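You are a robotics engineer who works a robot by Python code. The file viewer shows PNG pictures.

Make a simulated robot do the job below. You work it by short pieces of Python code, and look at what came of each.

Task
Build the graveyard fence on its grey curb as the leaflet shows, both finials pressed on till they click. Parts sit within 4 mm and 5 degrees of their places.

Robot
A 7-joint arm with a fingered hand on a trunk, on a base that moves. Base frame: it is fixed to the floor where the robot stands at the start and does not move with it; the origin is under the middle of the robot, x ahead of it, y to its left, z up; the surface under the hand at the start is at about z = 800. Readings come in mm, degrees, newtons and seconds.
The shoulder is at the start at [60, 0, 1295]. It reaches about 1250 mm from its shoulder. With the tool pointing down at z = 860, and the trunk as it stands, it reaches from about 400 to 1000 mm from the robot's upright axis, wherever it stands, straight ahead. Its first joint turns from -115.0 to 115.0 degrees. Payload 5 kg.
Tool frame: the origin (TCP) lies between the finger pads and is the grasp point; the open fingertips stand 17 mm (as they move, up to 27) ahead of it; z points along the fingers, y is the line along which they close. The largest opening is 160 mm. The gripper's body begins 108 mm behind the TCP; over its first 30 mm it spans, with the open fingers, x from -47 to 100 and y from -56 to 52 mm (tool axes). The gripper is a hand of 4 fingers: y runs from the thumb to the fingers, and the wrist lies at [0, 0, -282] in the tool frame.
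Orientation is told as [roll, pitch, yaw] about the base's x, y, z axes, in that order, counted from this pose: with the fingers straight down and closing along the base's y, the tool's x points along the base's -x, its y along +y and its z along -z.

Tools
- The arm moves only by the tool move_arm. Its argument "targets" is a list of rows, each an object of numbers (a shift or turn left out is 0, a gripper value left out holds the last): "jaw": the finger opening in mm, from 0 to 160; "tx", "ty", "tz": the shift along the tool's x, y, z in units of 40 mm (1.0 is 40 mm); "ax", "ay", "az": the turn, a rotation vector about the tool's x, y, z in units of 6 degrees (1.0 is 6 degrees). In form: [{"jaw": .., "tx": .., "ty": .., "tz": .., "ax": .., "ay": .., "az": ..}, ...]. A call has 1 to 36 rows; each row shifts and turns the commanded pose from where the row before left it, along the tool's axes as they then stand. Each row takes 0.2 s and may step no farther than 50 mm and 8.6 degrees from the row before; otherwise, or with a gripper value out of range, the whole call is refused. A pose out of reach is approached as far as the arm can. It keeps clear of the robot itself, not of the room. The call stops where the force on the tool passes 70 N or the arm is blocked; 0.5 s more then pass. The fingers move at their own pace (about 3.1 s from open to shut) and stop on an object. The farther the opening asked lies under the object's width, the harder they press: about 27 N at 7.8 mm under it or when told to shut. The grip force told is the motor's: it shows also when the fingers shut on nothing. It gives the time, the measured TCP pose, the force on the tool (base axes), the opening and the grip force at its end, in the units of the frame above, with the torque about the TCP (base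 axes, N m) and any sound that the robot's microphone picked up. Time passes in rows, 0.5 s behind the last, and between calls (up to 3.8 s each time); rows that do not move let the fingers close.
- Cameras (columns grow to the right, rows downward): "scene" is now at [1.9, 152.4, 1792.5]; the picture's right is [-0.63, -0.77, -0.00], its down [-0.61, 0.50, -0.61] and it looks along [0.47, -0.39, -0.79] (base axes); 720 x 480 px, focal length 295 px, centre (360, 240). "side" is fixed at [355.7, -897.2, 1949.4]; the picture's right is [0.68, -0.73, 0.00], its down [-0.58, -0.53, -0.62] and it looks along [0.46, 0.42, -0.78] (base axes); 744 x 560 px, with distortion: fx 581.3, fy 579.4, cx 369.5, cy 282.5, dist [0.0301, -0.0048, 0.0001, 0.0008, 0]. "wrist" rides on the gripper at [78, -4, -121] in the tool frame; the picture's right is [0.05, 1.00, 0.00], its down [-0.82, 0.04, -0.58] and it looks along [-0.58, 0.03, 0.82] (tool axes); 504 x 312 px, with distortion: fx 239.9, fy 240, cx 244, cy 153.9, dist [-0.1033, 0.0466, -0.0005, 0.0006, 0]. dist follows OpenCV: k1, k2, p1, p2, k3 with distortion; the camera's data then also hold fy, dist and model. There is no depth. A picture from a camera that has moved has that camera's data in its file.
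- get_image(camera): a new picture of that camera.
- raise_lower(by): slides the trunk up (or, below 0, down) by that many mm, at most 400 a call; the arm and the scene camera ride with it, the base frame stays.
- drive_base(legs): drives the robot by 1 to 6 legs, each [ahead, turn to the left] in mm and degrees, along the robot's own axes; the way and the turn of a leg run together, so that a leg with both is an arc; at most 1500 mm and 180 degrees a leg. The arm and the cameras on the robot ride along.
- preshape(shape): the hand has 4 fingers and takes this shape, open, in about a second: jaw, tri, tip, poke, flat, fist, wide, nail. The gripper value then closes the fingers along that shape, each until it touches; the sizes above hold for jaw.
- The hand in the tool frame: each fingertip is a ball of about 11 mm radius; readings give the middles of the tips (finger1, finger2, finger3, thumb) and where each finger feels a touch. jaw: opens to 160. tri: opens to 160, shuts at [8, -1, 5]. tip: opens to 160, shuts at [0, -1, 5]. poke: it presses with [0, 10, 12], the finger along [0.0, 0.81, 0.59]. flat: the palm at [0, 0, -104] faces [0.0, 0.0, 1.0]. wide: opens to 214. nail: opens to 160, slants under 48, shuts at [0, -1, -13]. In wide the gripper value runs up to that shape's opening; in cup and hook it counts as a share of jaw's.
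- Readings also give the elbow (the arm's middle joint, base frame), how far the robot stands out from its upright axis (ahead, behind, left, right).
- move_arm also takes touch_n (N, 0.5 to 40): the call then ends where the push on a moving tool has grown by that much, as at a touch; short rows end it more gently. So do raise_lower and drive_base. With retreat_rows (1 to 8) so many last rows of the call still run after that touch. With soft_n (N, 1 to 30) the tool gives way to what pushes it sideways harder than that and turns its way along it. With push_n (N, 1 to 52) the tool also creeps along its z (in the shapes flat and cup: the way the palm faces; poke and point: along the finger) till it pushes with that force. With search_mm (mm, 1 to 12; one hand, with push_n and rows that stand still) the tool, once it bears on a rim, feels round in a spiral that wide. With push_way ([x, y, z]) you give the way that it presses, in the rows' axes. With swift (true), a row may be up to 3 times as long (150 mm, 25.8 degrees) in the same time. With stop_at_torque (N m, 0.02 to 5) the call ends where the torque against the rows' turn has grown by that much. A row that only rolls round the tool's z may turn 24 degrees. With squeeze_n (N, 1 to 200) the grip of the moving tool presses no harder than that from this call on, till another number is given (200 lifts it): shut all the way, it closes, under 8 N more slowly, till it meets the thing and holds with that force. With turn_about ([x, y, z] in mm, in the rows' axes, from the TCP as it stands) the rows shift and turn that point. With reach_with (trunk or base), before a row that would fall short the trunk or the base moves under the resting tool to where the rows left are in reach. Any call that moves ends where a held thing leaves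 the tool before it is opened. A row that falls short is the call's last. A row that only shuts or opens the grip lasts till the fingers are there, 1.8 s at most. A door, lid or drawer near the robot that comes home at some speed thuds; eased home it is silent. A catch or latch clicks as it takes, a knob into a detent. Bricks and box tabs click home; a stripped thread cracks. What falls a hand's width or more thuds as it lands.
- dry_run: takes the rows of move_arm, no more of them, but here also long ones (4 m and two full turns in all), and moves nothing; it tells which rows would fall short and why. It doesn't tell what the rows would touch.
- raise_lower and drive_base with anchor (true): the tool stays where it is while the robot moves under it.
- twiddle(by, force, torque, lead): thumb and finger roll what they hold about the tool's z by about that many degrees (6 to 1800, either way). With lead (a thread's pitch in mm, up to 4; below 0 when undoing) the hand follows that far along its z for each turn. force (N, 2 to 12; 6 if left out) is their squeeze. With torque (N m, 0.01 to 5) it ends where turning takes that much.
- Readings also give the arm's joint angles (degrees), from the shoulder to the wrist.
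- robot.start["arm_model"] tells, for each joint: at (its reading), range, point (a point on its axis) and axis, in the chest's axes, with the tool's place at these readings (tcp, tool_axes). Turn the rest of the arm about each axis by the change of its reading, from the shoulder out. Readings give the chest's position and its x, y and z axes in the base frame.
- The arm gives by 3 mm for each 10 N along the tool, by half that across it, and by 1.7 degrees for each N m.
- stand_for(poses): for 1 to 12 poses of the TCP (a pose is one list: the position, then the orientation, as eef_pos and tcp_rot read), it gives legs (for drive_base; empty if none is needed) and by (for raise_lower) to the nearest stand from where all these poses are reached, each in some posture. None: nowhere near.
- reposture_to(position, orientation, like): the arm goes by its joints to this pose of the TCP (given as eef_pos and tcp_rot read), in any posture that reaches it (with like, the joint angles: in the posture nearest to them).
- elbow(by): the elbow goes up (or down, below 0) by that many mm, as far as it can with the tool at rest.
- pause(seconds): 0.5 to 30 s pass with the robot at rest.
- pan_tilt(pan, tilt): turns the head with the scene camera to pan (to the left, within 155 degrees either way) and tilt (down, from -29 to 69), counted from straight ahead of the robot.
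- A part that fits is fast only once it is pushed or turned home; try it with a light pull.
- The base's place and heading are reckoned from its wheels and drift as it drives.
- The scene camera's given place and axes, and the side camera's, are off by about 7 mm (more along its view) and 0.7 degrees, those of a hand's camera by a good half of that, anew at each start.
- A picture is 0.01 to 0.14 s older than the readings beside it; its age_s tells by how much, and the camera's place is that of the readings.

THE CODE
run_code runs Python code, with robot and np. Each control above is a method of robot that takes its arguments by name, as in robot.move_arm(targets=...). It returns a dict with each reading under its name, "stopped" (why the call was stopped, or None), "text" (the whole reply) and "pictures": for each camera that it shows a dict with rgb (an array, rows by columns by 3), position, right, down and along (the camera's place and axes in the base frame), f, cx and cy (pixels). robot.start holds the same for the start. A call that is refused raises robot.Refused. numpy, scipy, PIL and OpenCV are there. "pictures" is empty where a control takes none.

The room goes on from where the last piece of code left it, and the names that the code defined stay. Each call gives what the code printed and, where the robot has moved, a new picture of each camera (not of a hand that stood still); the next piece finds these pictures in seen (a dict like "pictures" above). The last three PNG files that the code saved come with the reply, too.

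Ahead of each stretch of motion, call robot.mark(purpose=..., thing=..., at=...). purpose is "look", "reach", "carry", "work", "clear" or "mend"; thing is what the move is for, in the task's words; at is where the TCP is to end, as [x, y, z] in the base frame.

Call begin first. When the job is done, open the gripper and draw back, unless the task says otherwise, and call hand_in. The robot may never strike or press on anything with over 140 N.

Request:
begin()

```text
The code runs in /workdir/runs/start0.
t: 0.0
eef_pos: [199.5, -656.2, 1155.9]
tcp_rot: [0.0, 0.0, 0.0]
contact_force: [0.3, 0.6, -0.1]
wrist_torque: [0.0, 0.01, -0.02]
gripper_width: 159.9
grip_force: 0.1
shape: jaw
fingertips: [[29.7, 90.3, 6.1], [-0.7, 89.9, 7.4], [-29.7, 90.1, 7.4], [0.1, -92.5, 3.2]]
joint angles: [37.8, 45.0, -58.9, 99.9, -136.3, -61.2, -22.0]
elbow: [327.8, -255.2, 1631.4]
trunk travel left (down, up): [-650.0, 340.0]
robot x, y, heading: [0.7, 0.2, 0.1]
stands out: [420.0, 310.0, 350.0, 763.0]
chest position: [0.1, 0.6, 1294.8]
chest axes: [[1.0, 0.0, 0.0], [0.0, 1.0, 0.0002], [0.0, -0.0002, 1.0]]
head pan, tilt: [-39.2, 52.3]
at 0 s; pictures: scene, wrist, side
```

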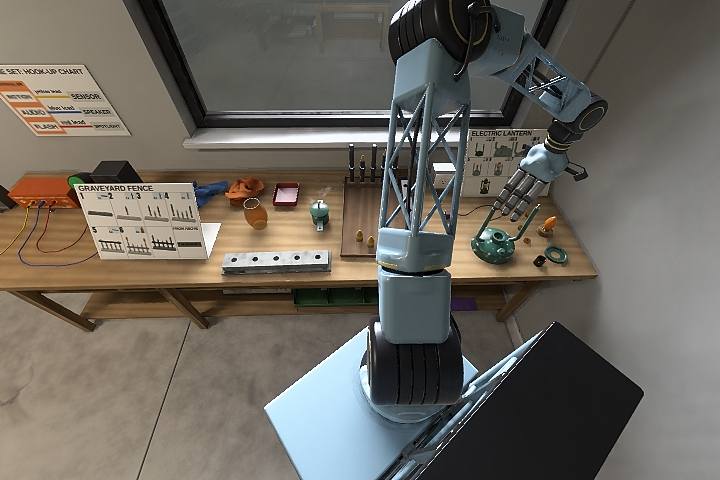

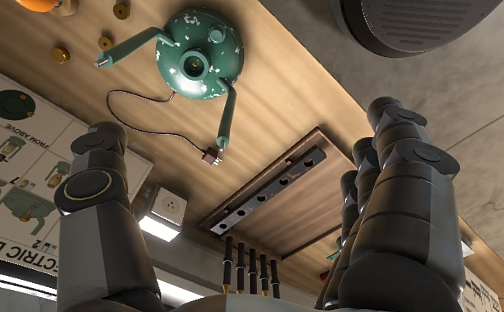

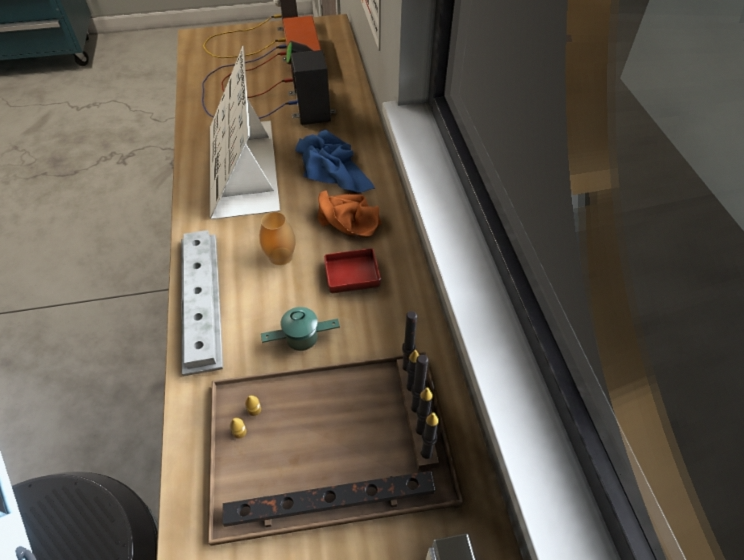

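```python
from PIL import Image
import cv2, json
print(robot.start.keys())
print(robot.start['text'])
print(robot.start['arm_model'])
P=robot.start['pictures']
for k,v in P.items():
    print(k,{a:(b if a!='rgb' else b.shape) for a,b in v.items()})
def crop(pic,box,s,name):
    im=Image.fromarray(pic['rgb']).crop(box)
    im=im.resize((int(im.width*s),int(im.height*s)),Image.LANCZOS); im.save(name)
crop(P['scene'],(70,175,230,270),8,'a.png')
crop(P['scene'],(210,130,470,290),5,'b.png')
crop(P['side'],(160,220,480,560),3.5,'c.png')
```

```text
dict_keys(['stopped', 'text', 't', 'eef_pos', 'tcp_rot', 'contact_force', 'wrist_torque', 'gripper_width', 'grip_force', 'shape', 'fingertips', 'joint angles', 'elbow', 'trunk travel left (down, up)', 'robot x, y, heading', 'stands out', 'chest position', 'chest axes', 'head pan, tilt', 'pictures', 'arm_model'])
t: 0.0
eef_pos: [199.5, -656.2, 1155.9]
tcp_rot: [0.0, 0.0, 0.0]
contact_force: [0.3, 0.6, -0.1]
wrist_torque: [0.0, 0.01, -0.02]
gripper_width: 159.9
grip_force: 0.1
shape: jaw
fingertips: [[29.7, 90.3, 6.1], [-0.7, 89.9, 7.4], [-29.7, 90.1, 7.4], [0.1, -92.5, 3.2]]
joint angles: [37.8, 45.0, -58.9, 99.9, -136.3, -61.2, -22.0]
elbow: [327.8, -255.2, 1631.4]
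trunk travel left (down, up): [-650.0, 340.0]
robot x, y, heading: [0.7, 0.2, 0.1]
stands out: [420.0, 310.0, 350.0, 763.0]
chest position: [0.1, 0.6, 1294.8]
chest axes: [[1.0, 0.0, 0.0], [0.0, 1.0, 0.0002], [0.0, -0.0002, 1.0]]
head pan, tilt: [-39.2, 52.3]
{'at': [37.81, 45.05, -58.91, 99.87, -136.29, -61.21, -22.04], 'range': [[-112.0, 112.0], [-18.0, 155.0], [-147.0, 147.0], [2.0, 147.0], [-164.0, 164.0], [-115.0, 115.0], [-172.0, 172.0]], 'point': [[59.9, 0.2, -99.9], [59.9, 0.2, 0.1], [143.7, -64.7, 105.9], [328.8, -255.2, 337.0], [302.3, -400.1, 293.5], [199.2, -654.7, 142.8], [199.2, -654.8, 72.8]], 'axis': [[0.0, -0.0002, -1.0], [0.613, 0.7901, -0.0001], [0.5591, -0.4337, 0.7066], [0.7946, 0.037, -0.606], [-0.3291, -0.8126, -0.481], [-0.927, 0.3752, 0.0003], [-0.0005, -0.0005, -1.0]], 'slides': [False, False, False, False, False, False, False], 'tcp': [199.1, -654.9, -139.0], 'tool_axes': [[-1.0, 0.0, 0.0005], [0.0, 1.0, -0.0005], [-0.0005, -0.0005, -1.0]]}
scene {'position': array([   1.9,  152.4, 1792.5]), 'right': array([-6.323e-01, -7.747e-01, -1.000e-04]), 'down': array([-0.6131,  0.5005, -0.6112]), 'along': array([ 0.4736, -0.3864, -0.7914]), 'f': 295.3, 'cx': 360.0, 'cy': 240.0, 'age_s': 0.023, 'rgb': (480, 720, 3)}
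wrist {'position': array([ 120.5, -659.9, 1277.5]), 'right': array([-5.140e-02,  9.987e-01, -9.000e-04]), 'down': array([0.8154, 0.0424, 0.5774]), 'along': array([ 0.5766,  0.0289, -0.8165]), 'f': 239.9, 'cx': 244.0, 'cy': 153.9, 'fy': 240.0, 'dist': array([-0.1033,  0.0466, -0.0005,  0.0006,  0.    ]), 'model': 'radial', 'age_s': 0.02, 'rgb': (312, 504, 3)}
side {'position': array([ 355.7, -897.2, 1949.4]), 'right': array([ 0.6785, -0.7346,  0.    ]), 'down': array([-0.576 , -0.5319, -0.6207]), 'along': array([ 0.456 ,  0.4212, -0.784 ]), 'f': 581.3, 'cx': 369.5, 'cy': 282.5, 'fy': 579.4, 'dist': array([ 0.0301, -0.0048,  0.0001,  0.0008,  0.    ]), 'model': 'radial', 'age_s': 0.027, 'rgb': (560, 744, 3)}
at 0 s; pictures: a.png, b.png, c.png
```

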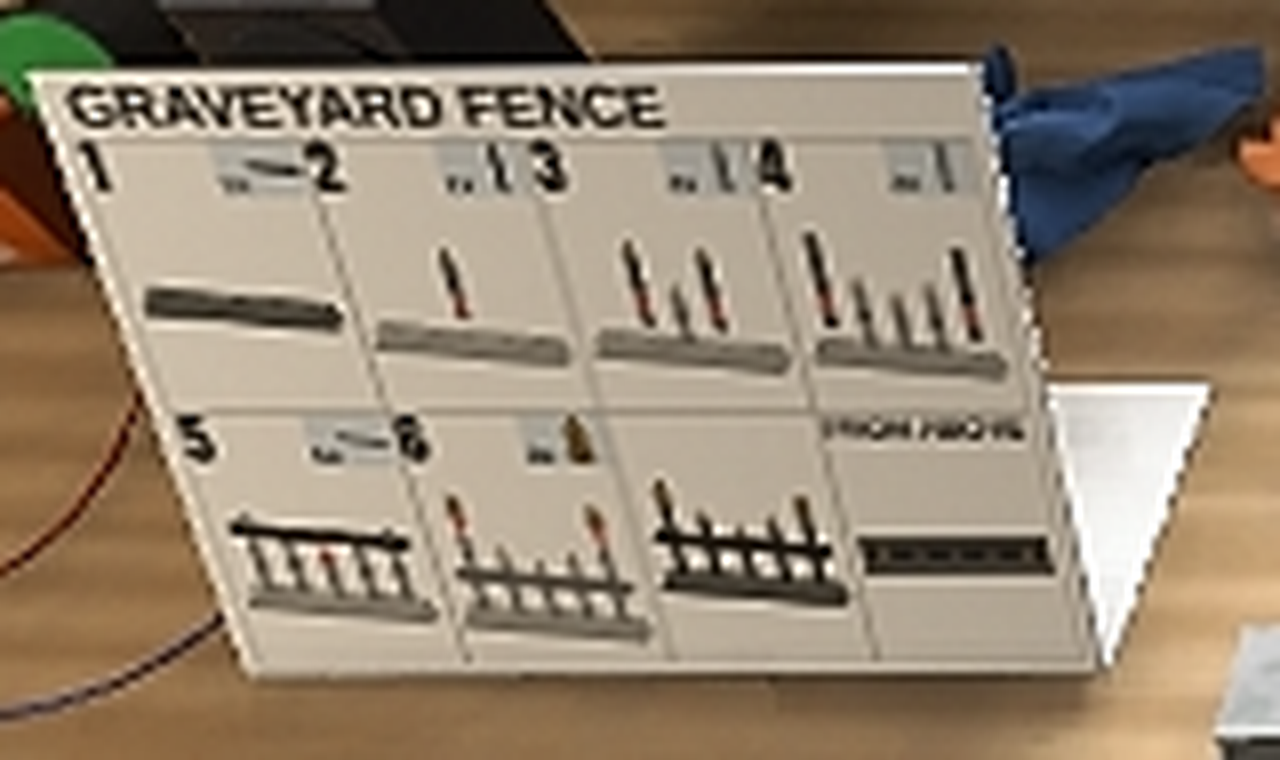

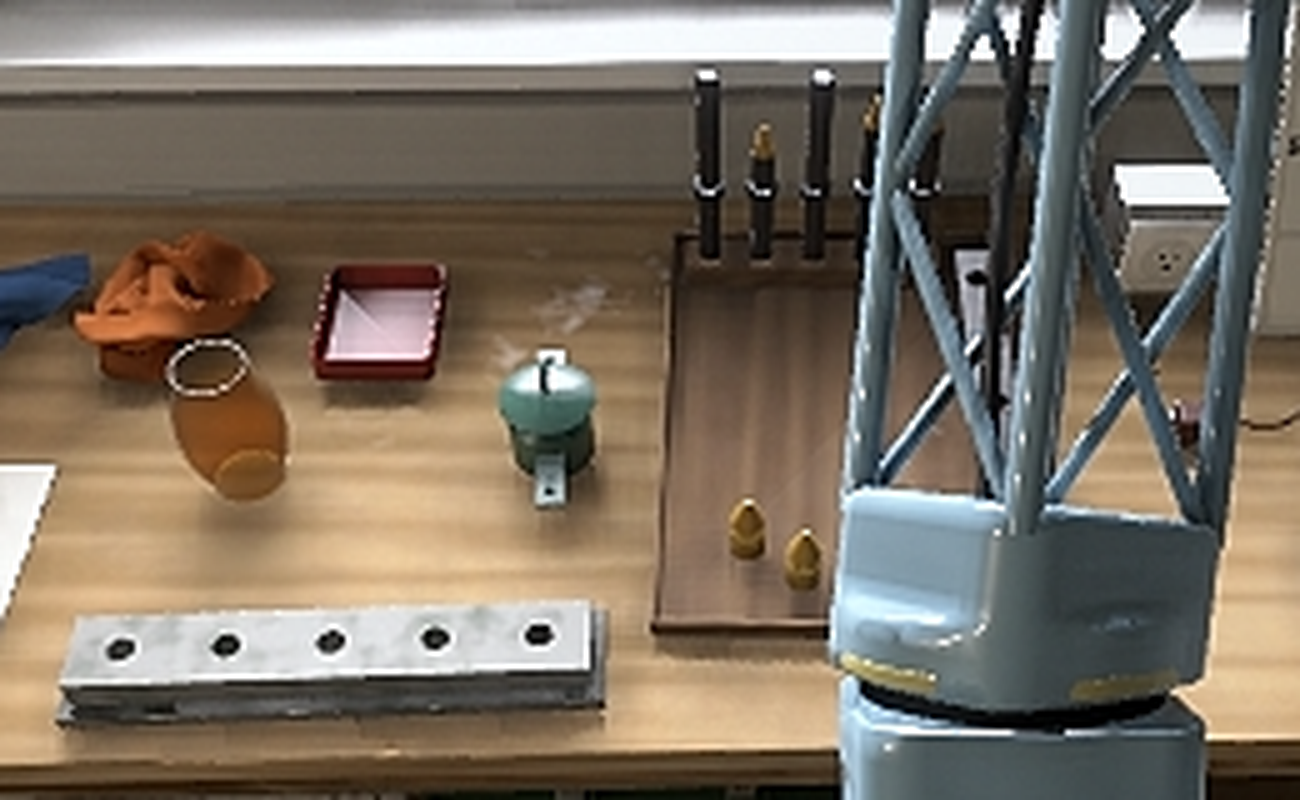

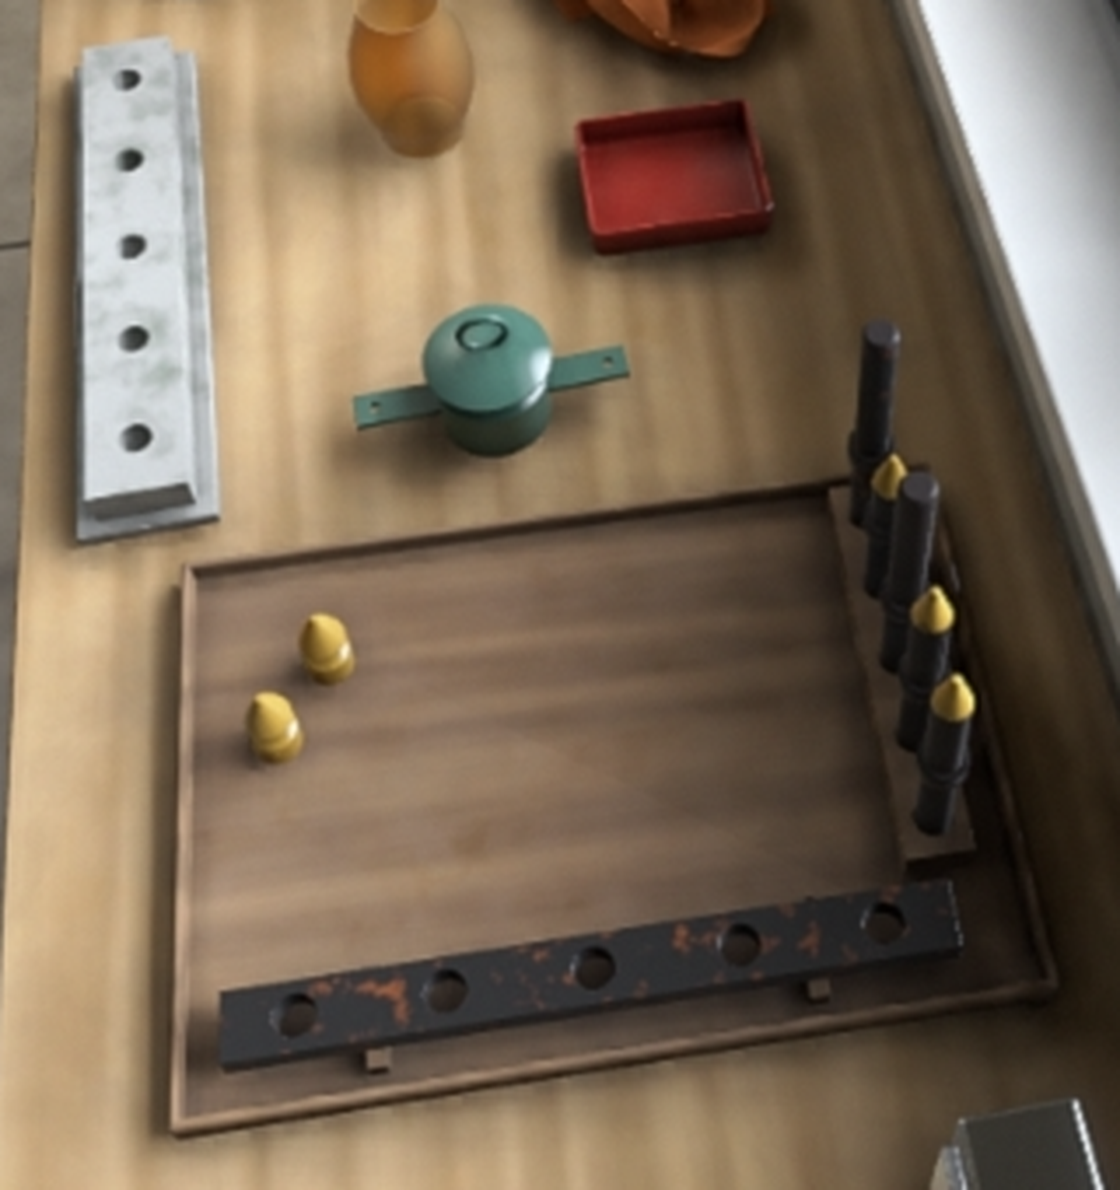

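```python
from scipy.spatial.transform import Rotation as Rot
from scipy.optimize import least_squares
def Kd(p):
    K=np.array([[p['f'],0,p['cx']],[0,p.get('fy',p['f']),p['cy']],[0,0,1.]])
    return K,np.array(p.get('dist',np.zeros(5)),float)
def camR(p):
    R=np.array([p['right'],p['down'],p['along']],float)
    u,s,vt=np.linalg.svd(R); return u@vt
def ray(p,uv):
    K,d=Kd(p)
    n=cv2.undistortPointsIter(np.array([[uv]],float),K,d,None,None,(3,100,1e-9))[0,0]
    v=camR(p).T@np.array([n[0],n[1],1]); return np.array(p['position'],float),v/np.linalg.norm(v)
def proj(p,X):
    K,d=Kd(p); X=np.atleast_2d(np.array(X,float))
    c=(X-p['position'])@camR(p).T
    return cv2.projectPoints(c,np.zeros(3),np.zeros(3),K,d)[0][:,0]
def onz(p,uv,z):
    o,v=ray(p,uv); return o+v*(z-o[2])/v[2]
def tri(*obs):
    A=np.zeros((3,3));b=np.zeros(3);rs=[]
    for p,uv in obs:
        o,v=ray(p,uv);M=np.eye(3)-np.outer(v,v);A+=M;b+=M@o;rs.append((o,M))
    X=np.linalg.solve(A,b)
    return X,[round(float(np.linalg.norm(M@(X-o))),1) for o,M in rs]
np.set_printoptions(precision=1,suppress=True,linewidth=160)
S0,W0,D0=P['scene'],P['wrist'],P['side']
sc=lambda x,y:(210+x/5-.5,130+y/5-.5)
sd=lambda x,y:(160+x/3.5-.5,220+y/3.5-.5)
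pairs={'h1':((120,649),(127,78)),'h2':((226,644),(129,159)),'h3':((331,641),(132,245)),'h4':((435,638),(134,338)),'h5':((539,634),(137,437)),
'f1':((748,500),(321,618)),'f2':((805,531),(267,695)),'p1':((707,76),(882,333)),'p2':((764,124),(895,456)),'p3':((822,77),(920,486)),'p4':((877,97),(936,589)),
'trayFL':((654,628),(186,567)),'curbc':((589,601),(190,482)),'curbc2':((590,668),(85,500)),'curbc3':((77,618),(168,38))}
for k,(a,b) in pairs.items():
    print(k,*tri((S0,sc(*a)),(D0,sd(*b))))
crop(W0,(180,110,380,312),6,'a.png')
crop(D0,(380,300,470,480),7,'b.png')
crop(S0,(335,135,425,200),12,'c.png')
```

```text
h1 [803.  125.3 838. ] [6.2, 6.2]
h2 [755.7  59.6 838.2] [5.7, 5.7]
h3 [709.2  -5.  836.6] [4.6, 4.6]
h4 [662.  -69.5 835.2] [4.0, 4.0]
h5 [ 615.1 -134.7  834.7] [3.0, 3.0]
f1 [ 604.  -335.1  859. ] [0.9, 0.9]
f2 [ 550.7 -350.3  858.7] [0.2, 0.2]
p1 [ 885.6 -517.9 1032.6] [0.0, 0.0]
p2 [ 855.  -556.7  982.8] [0.3, 0.3]
p3 [ 824.  -595.4 1031.4] [0.9, 0.9]
p4 [ 792.9 -633.5 1010.9] [0.7, 0.7]
trayFL [ 581.5 -218.2  806.7] [0.9, 0.9]
curbc [ 618.1 -184.7  831.7] [3.2, 3.2]
curbc2 [ 564.8 -147.8  833.1] [3.0, 3.0]
curbc3 [850.5 138.3 837.2] [7.9, 7.9]
at 0 s; pictures: a.png, b.png, c.png
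```

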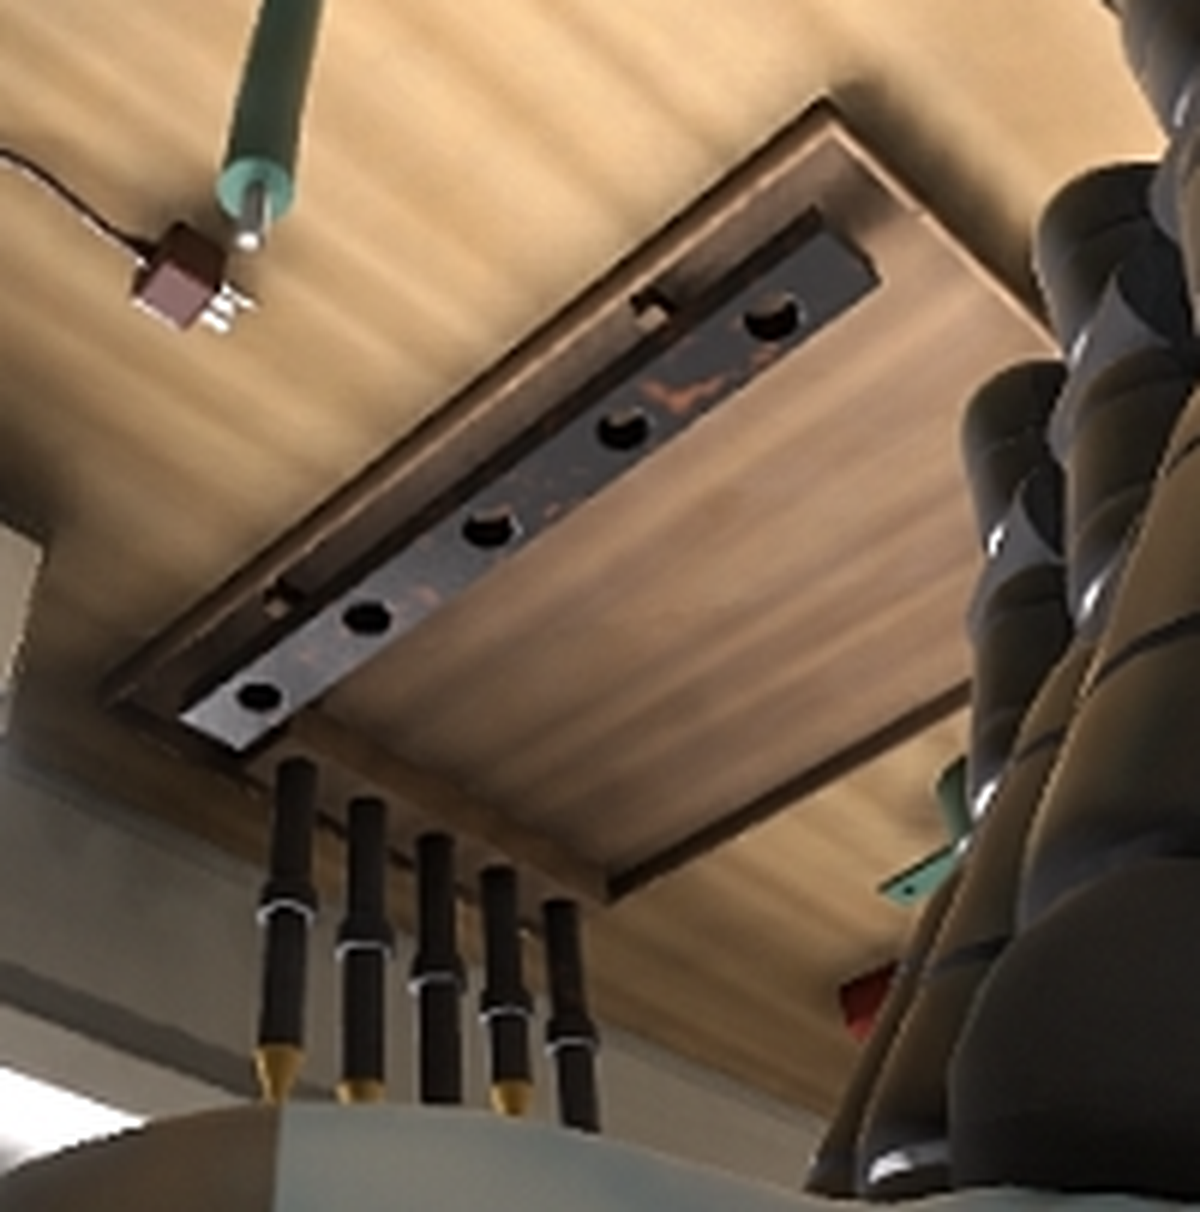

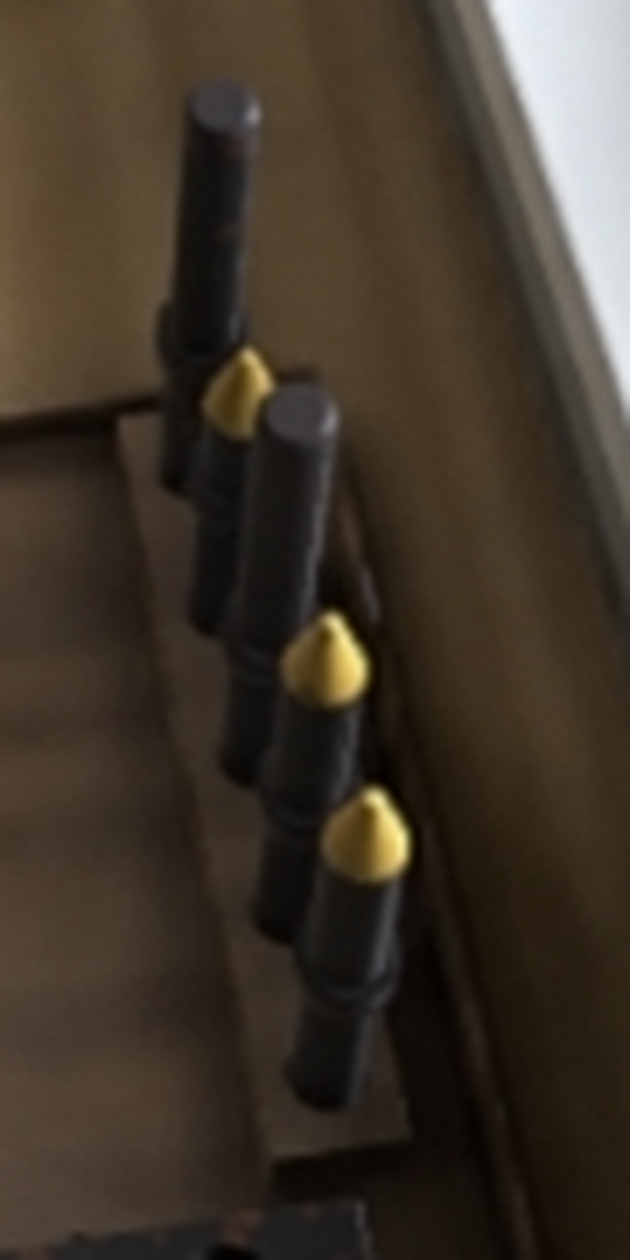

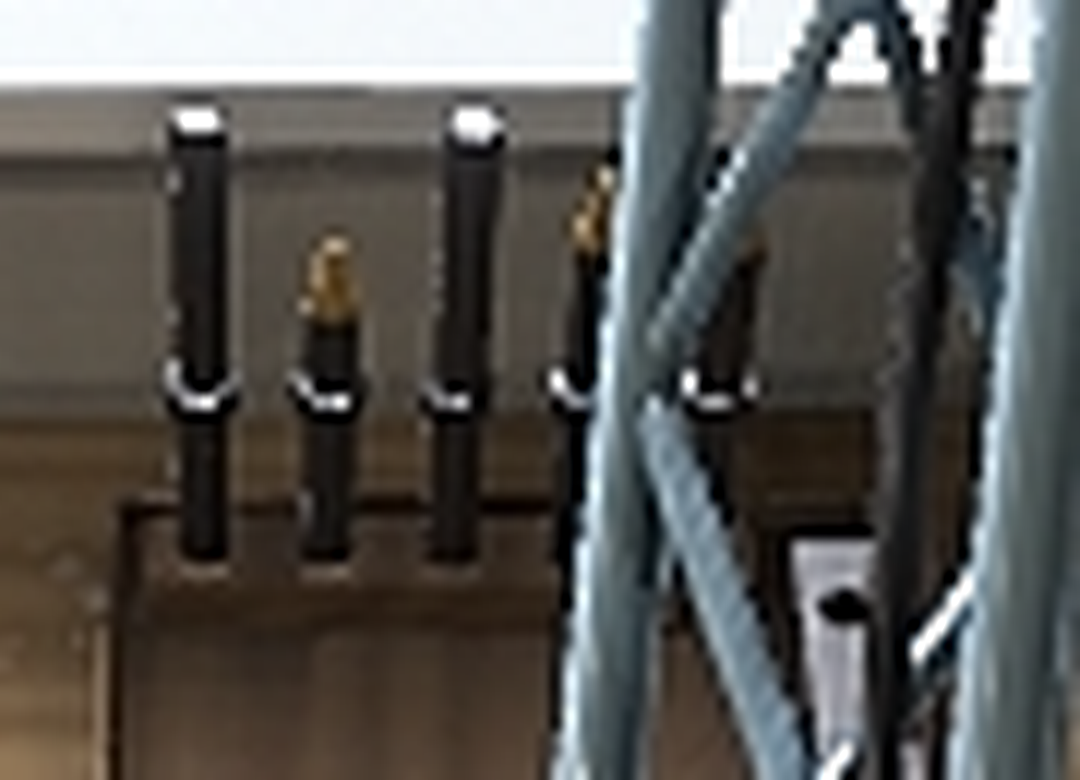

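```python
wr=lambda x,y:(180+x/6-.5,110+y/6-.5)
for k,(a,b) in {'r1':((772,318),(296,1015)),'r2':((624,428),(445,989)),'r3':((489,527),(594,966)),'r4':((368,617),(741,943)),'r5':((259,695),(884,921)),
 'rc1':((826,226),(222,1061)),'rc2':((878,277),(221,993)),'rc3':((180,716),(963,946)),'rc4':((238,750),(950,882)),'tray':((828,125),(175,1128)),'sleep':((652,315),(377,1055))}.items():
    print(k,*tri((W0,wr(*a)),(D0,sd(*b))))
print('sill corner',tri((S0,(183,143)),(D0,(383,103))))
print('table edge',onz(S0,(100,291),800),onz(S0,(360,280),800),onz(S0,(597,276),800),onz(D0,(158,555),800),onz(D0,(170,250),800))
print('wall foot',onz(S0,(230,171),800),onz(S0,(330,170),800))
for z in (950,1000,1050):print('sill',z,onz(S0,(350,143),z),onz(D0,(520,530),z),onz(D0,(440,280),z))
def gridpic(p,box,s,name,step=10):
    from PIL import ImageDraw
    im=Image.fromarray(p['rgb']).crop(box); im=im.resize((int(im.width*s),int(im.height*s)),Image.LANCZOS)
    im.save(name)
gridpic(D0,(0,400,250,560),4,'a.png')
gridpic(S0,(160,90,400,200),5,'b.png')
poses=[[885,-518,1000,0,0,51.5],[885,-518,1130,0,0,51.5],[762,-672,980,0,0,51.5],[550,-350,830,0,0,51.5],[803,125,1000,0,0,51.5],[615,-135,1000,0,0,51.5],[709,-5,940,0,0,51.5],[709,-5,1100,0,0,51.5]]
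print(robot.stand_for(poses=poses))
```

```text
r1 [ 448.9 -493.9  836.2] [0.0, 0.0]
r2 [ 511.9 -541.4  832.1] [0.7, 0.7]
r3 [ 575.  -591.2  829.4] [1.0, 1.0]
r4 [ 638.3 -641.4  828.3] [1.3, 1.3]
r5 [ 700.6 -691.6  827.3] [2.1, 2.1]
rc1 [ 408.  -481.3  831.9] [0.6, 0.6]
rc2 [ 429.4 -455.   833.4] [0.6, 0.6]
rc3 [ 719.5 -731.6  827.3] [1.7, 1.7]
rc4 [ 741.9 -703.6  829.6] [0.7, 0.7]
tray [ 371.3 -485.9  820.6] [0.4, 0.4]
sleep [ 466.6 -534.4  813.8] [0.5, 0.5]
sill corner (array([1420. ,   33.3,  989.1]), [8.0, 8.0])
table edge [1024.9  575.3  800. ] [ 445.3 -209.3  800. ] [-122.6 -933.1  800. ] [ 294.5 -427.7  800. ] [748.4 180.2 800. ]
wall foot [1371.8  -96.   800. ] [1050.6 -502.1  800. ]
sill 950 [ 995.2 -595.8  950. ] [ 724.1 -890.5  950. ] [1047.3 -469.4  950. ]
sill 1000 [ 936.3 -551.4 1000. ] [ 705.7 -890.8 1000. ] [1012.7 -490.8 1000. ]
sill 1050 [ 877.3 -507.  1050. ] [ 687.3 -891.1 1050. ] [ 978.1 -512.2 1050. ]
{'stopped': None, 'text': 'legs: [[0.0, -45.0], [212.1, 0.0], [0.0, 45.0]]\nby: 0.0', 'legs': [[0.0, -45.0], [212.1, 0.0], [0.0, 45.0]], 'by': 0.0, 'pictures': {}}
at 0 s; pictures: scene, wrist, side, a.png, b.png
```

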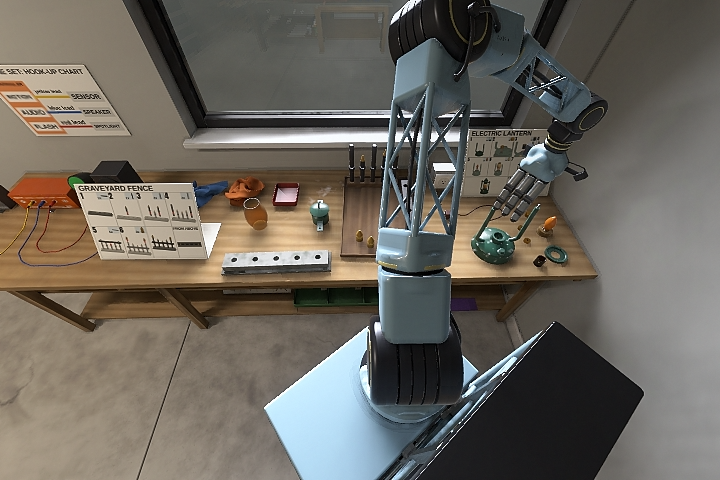

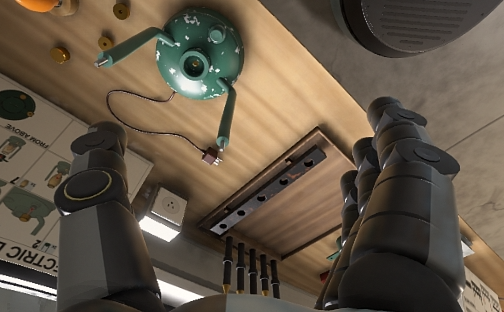

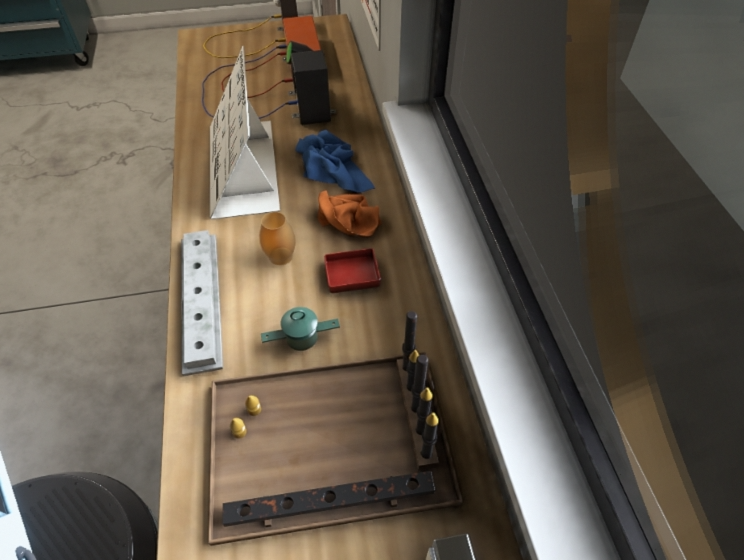

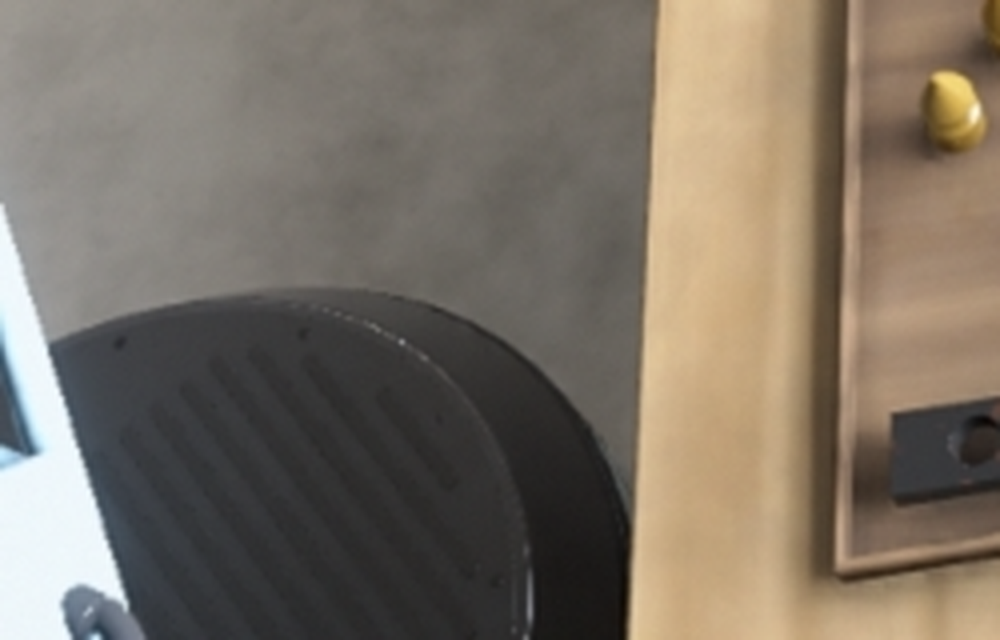

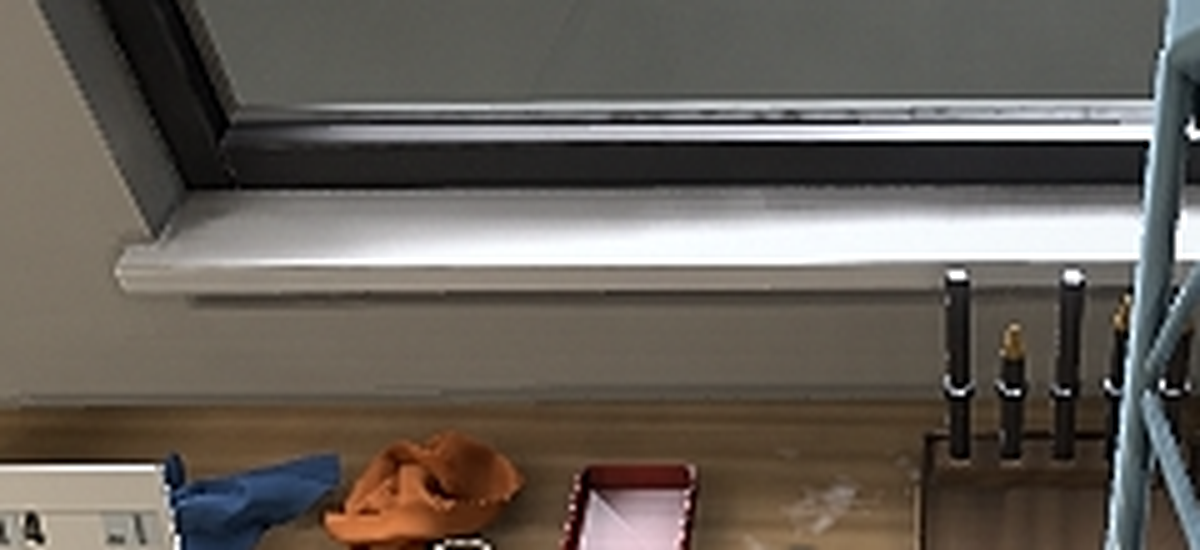

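```python
dvec=np.array([.785,-.62,0]); dvec/=np.linalg.norm(dvec); rvec=np.array([dvec[1],-dvec[0],0])
def dl(X): return np.array([X@dvec,X@rvec,X[2]])
for z in (50,150,250,350):
    print(z,[onz(D0,uv,z)[:2].round() .tolist() for uv in [(20,484),(80,472),(120,483),(145,508),(157,535)]], [onz(W0,uv,z)[:2].round().tolist() for uv in [(335,5),(345,40),(385,60),(440,50),(490,15)]])
print('leg feet',dl(onz(S0,(205,329),0)),dl(onz(S0,(500,322),0)))
for z in (150,200,250):print('shelf edge',z,dl(onz(S0,(300,314),z)))
R0=np.array([[-1,0,0],[0,1,0],[0,0,-1.]])
def RT(rpy): return Rot.from_euler('xyz',rpy,degrees=True).as_matrix()@R0
def RPY(R): return Rot.from_matrix(R@R0.T).as_euler('xyz',degrees=True)
ST=dict(robot.start)
LOG=[]
def upd(r,show=True):
    global ST
    ST=r
    if r.get('pictures'): LOG.append(r)
    if show: print('\n'.join(l for l in r['text'].split('\n') if not l.startswith(('trunk tr','stands out','chest axes','head pan','shape'))))
    return r
def cur(): return np.array(ST['eef_pos'],float),RT(ST['tcp_rot'])
def to_rows(poses,p0=None,Ra=None):
    if p0 is None: p0,Ra=cur()
    rows=[]
    for p,R,j in poses:
        t=Ra.T@(p-p0)/40; a=Rot.from_matrix(Ra.T@R).as_rotvec(degrees=True)/6
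        row=dict(tx=t[0],ty=t[1],tz=t[2],ax=a[0],ay=a[1],az=a[2])
        if j is not None: row['jaw']=j
        rows.append({k:float(v) for k,v in row.items()}); p0,Ra=p,R
    return rows
def path(wps,Rend=None,jaw=None,step=40,astep=7,blend=50,rot=(0,1),p0=None,Ra=None,ease=True,nmin=1):
    """rounded polyline from the present pose through wps; turn spread over share rot of the way"""
    if p0 is None: p0,Ra=cur()
    if Rend is None: Rend=Ra
    pts=[np.array(p0,float)]+[np.array(w,float) for w in wps]
    dense=[pts[0]]
    for i in range(1,len(pts)-1):
        a,b,c=pts[i-1],pts[i],pts[i+1]
        bl=blend[i-1] if hasattr(blend,'__len__') else blend
        r1=min(bl,np.linalg.norm(a-b)*(.5 if i>1 else .95)); r2=min(bl,np.linalg.norm(c-b)*(.5 if i<len(pts)-2 else .95))
        s=b+(a-b)/np.linalg.norm(a-b)*r1; e=b+(c-b)/np.linalg.norm(c-b)*r2
        for t in np.linspace(0,1,20): dense.append((1-t)**2*s+2*t*(1-t)*b+t*t*e)
    dense.append(pts[-1]); dense=np.array(dense)
    L=np.r_[0,np.cumsum(np.linalg.norm(np.diff(dense,axis=0),axis=1)+1e-9)]
    rv=Rot.from_matrix(Ra.T@Rend).as_rotvec(); ang=np.degrees(np.linalg.norm(rv))
    n=max(nmin,1)
    while True:
        w=np.ones(n)
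        if ease and n>=4: w[0]=.45; w[-1]=.35; w[-2]=.75; w[1]=min(w[1],.85)
        u=np.cumsum(w)/w.sum()
        f=np.clip((u-rot[0])/(rot[1]-rot[0]),0,1)
        if np.diff(np.r_[0,u]).max()*L[-1]<=step and np.diff(np.r_[0,f]).max()*ang<=astep: break
        n+=1
    return [(np.array([np.interp(ui*L[-1],L,dense[:,k]) for k in range(3)]),Ra@Rot.from_rotvec(rv*fi).as_matrix(),jaw) for ui,fi in zip(u,f)]
def go(poses,show=True,**kw):
    return upd(robot.move_arm(targets=to_rows(poses),**kw),show)
for X in [(855,-557,945),(762,-672,1130),(550,-350,830),(615,-135,1000),(803,125,1000)]:
    X=np.array(X,float)-[125,0,0]
    r=robot.dry_run(targets=to_rows([(X,RT([0,0,51.7]),None)])); print(X,r['text'])
```

```text
50 [[79.0, 389.0], [229.0, 282.0], [297.0, 153.0], [307.0, 26.0], [285.0, -71.0]] [[149.0, -251.0], [292.0, -165.0], [369.0, 67.0], [301.0, 330.0], [149.0, 472.0]]
150 [[94.0, 321.0], [236.0, 220.0], [300.0, 98.0], [309.0, -23.0], [289.0, -114.0]] [[147.0, -284.0], [278.0, -206.0], [348.0, 8.0], [287.0, 249.0], [146.0, 380.0]]
250 [[108.0, 253.0], [242.0, 158.0], [303.0, 43.0], [312.0, -71.0], [293.0, -158.0]] [[145.0, -317.0], [264.0, -246.0], [328.0, -51.0], [272.0, 169.0], [144.0, 288.0]]
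350 [[123.0, 185.0], [249.0, 96.0], [306.0, -12.0], [314.0, -120.0], [297.0, -201.0]] [[142.0, -351.0], [250.0, -286.0], [308.0, -110.0], [257.0, 88.0], [142.0, 196.0]]
leg feet [  607.2 -1074.3     0. ] [622.8 774.7   0. ]
shelf edge 150 [ 630.6 -462.7  150. ]
shelf edge 200 [ 608.6 -452.3  200. ]
shelf edge 250 [ 586.5 -441.9  250. ]
[ 730. -557.  945.] every row is in reach
fingertips at the last pose, as now bent (base frame): [[640.0, -524.0, 938.0], [659.0, -500.0, 938.0], [677.0, -477.0, 938.0], [802.0, -613.0, 941.0]]
[ 637. -672. 1130.] every row is in reach
fingertips at the last pose, as now bent (base frame): [[547.0, -639.0, 1123.0], [566.0, -615.0, 1123.0], [585.0, -592.0, 1123.0], [709.0, -728.0, 1126.0]]
[ 425. -350.  830.] every row is in reach
fingertips at the last pose, as now bent (base frame): [[335.0, -317.0, 823.0], [354.0, -293.0, 823.0], [372.0, -270.0, 823.0], [497.0, -406.0, 826.0]]
[ 490. -135. 1000.] every row is in reach
fingertips at the last pose, as now bent (base frame): [[400.0, -102.0, 993.0], [419.0, -78.0, 993.0], [437.0, -55.0, 993.0], [562.0, -191.0, 996.0]]
[ 678.  125. 1000.] every row is in reach
fingertips at the last pose, as now bent (base frame): [[588.0, 158.0, 992.0], [607.0, 182.0, 992.0], [625.0, 205.0, 992.0], [750.0, 69.0, 995.0]]
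at 0 s; pictures: scene, wrist, side
```

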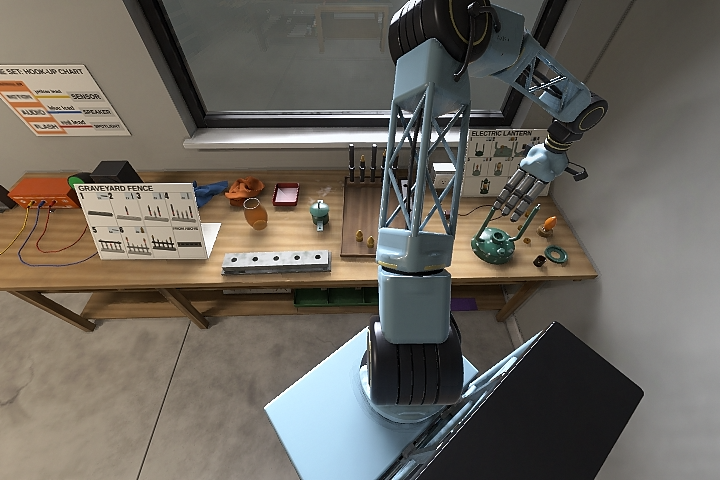

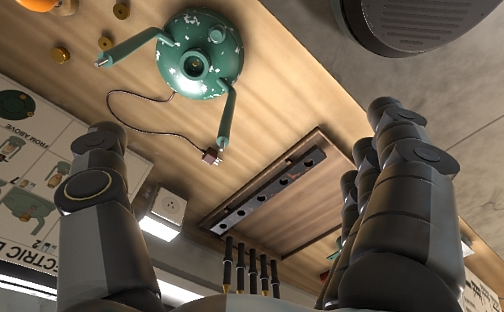

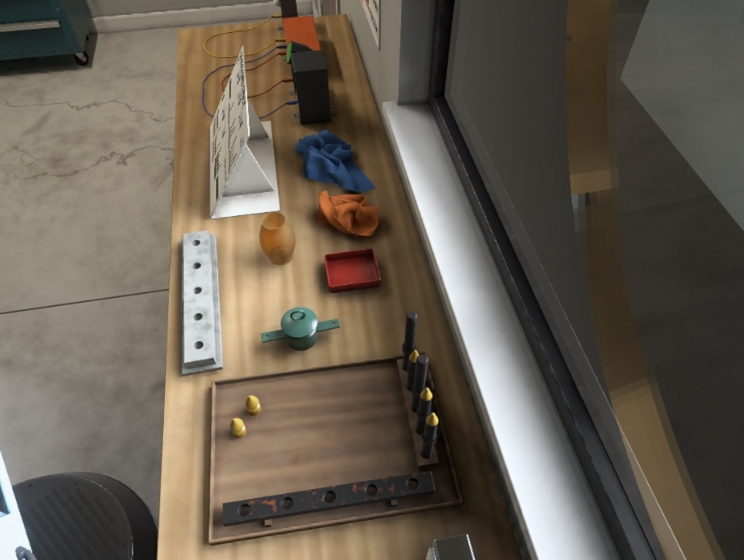

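```python
robot.mark(purpose="reach",thing="short middle picket",at=[330,-656,1156])
r=upd(robot.drive_base(legs=[[130,0]]))
print(r['pictures'].keys())
```

```text
t: 1.7
eef_pos: [328.6, -653.7, 1154.8]
tcp_rot: [0.0, 0.0, -0.1]
contact_force: [0.2, 1.1, 0.0]
wrist_torque: [-0.05, -0.02, 0.0]
gripper_width: 159.9
grip_force: 0.2
fingertips: [[29.7, 90.3, 6.1], [-0.7, 89.9, 7.4], [-29.7, 90.1, 7.4], [0.1, -92.5, 3.2]]
joint angles: [37.8, 45.1, -58.9, 99.9, -136.3, -61.2, -22.0]
elbow: [455.6, -255.7, 1630.7]
robot x, y, heading: [129.4, 3.3, 0.1]
chest position: [129.0, 1.6, 1294.8]
dict_keys([])
at 2 s; pictures: scene, wrist, side
```

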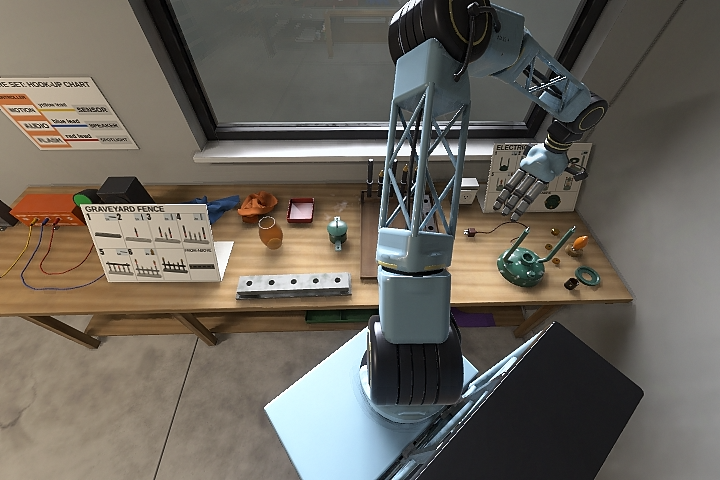

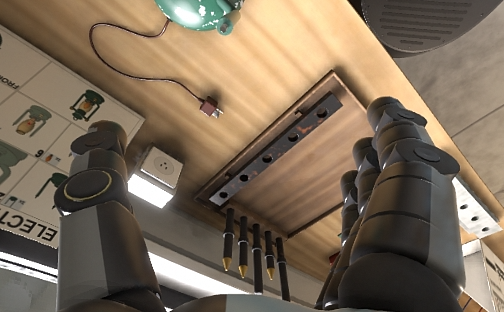

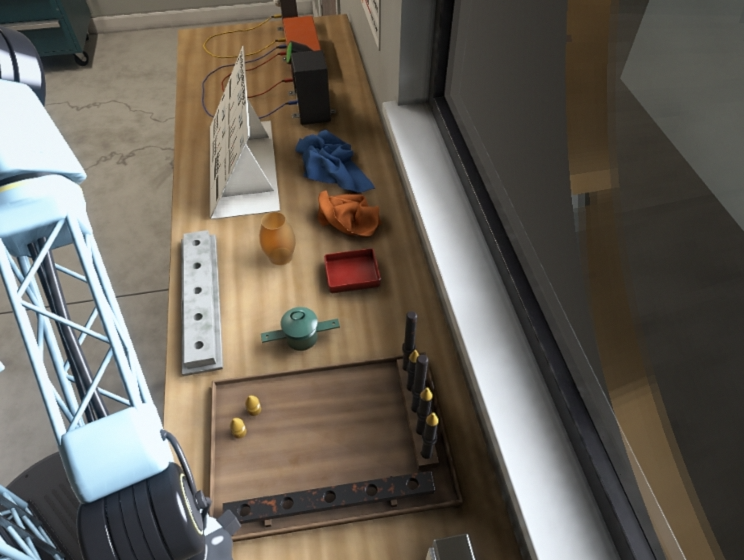

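```python
def snap(cam,n=6):
    ps=[robot.get_image(camera=cam)['pictures'][cam] for _ in range(n)]
    p=dict(ps[-1]); p['rgb']=np.clip(np.mean([q['rgb'].astype(float) for q in ps],axis=0)+.5,0,255).astype(np.uint8)
    p['tcp']=cur()
    return p
def crop(pic,box,s,name,gamma=1.0):
    a=(255*(pic['rgb']/255.)**gamma).astype(np.uint8)
    im=Image.fromarray(a).crop(box)
    im=im.resize((int(im.width*s),int(im.height*s)),Image.BICUBIC); im.save(name)
S1=snap('scene');W1=snap('wrist');D1=snap('side')
crop(S1,(78,198,228,286),9,'a.png')
crop(W1,(180,60,380,312),5,'b.png',.7)
crop(S1,(225,255,365,310),9,'c.png')
```

```text
at 2 s; pictures: a.png, b.png, c.png
```

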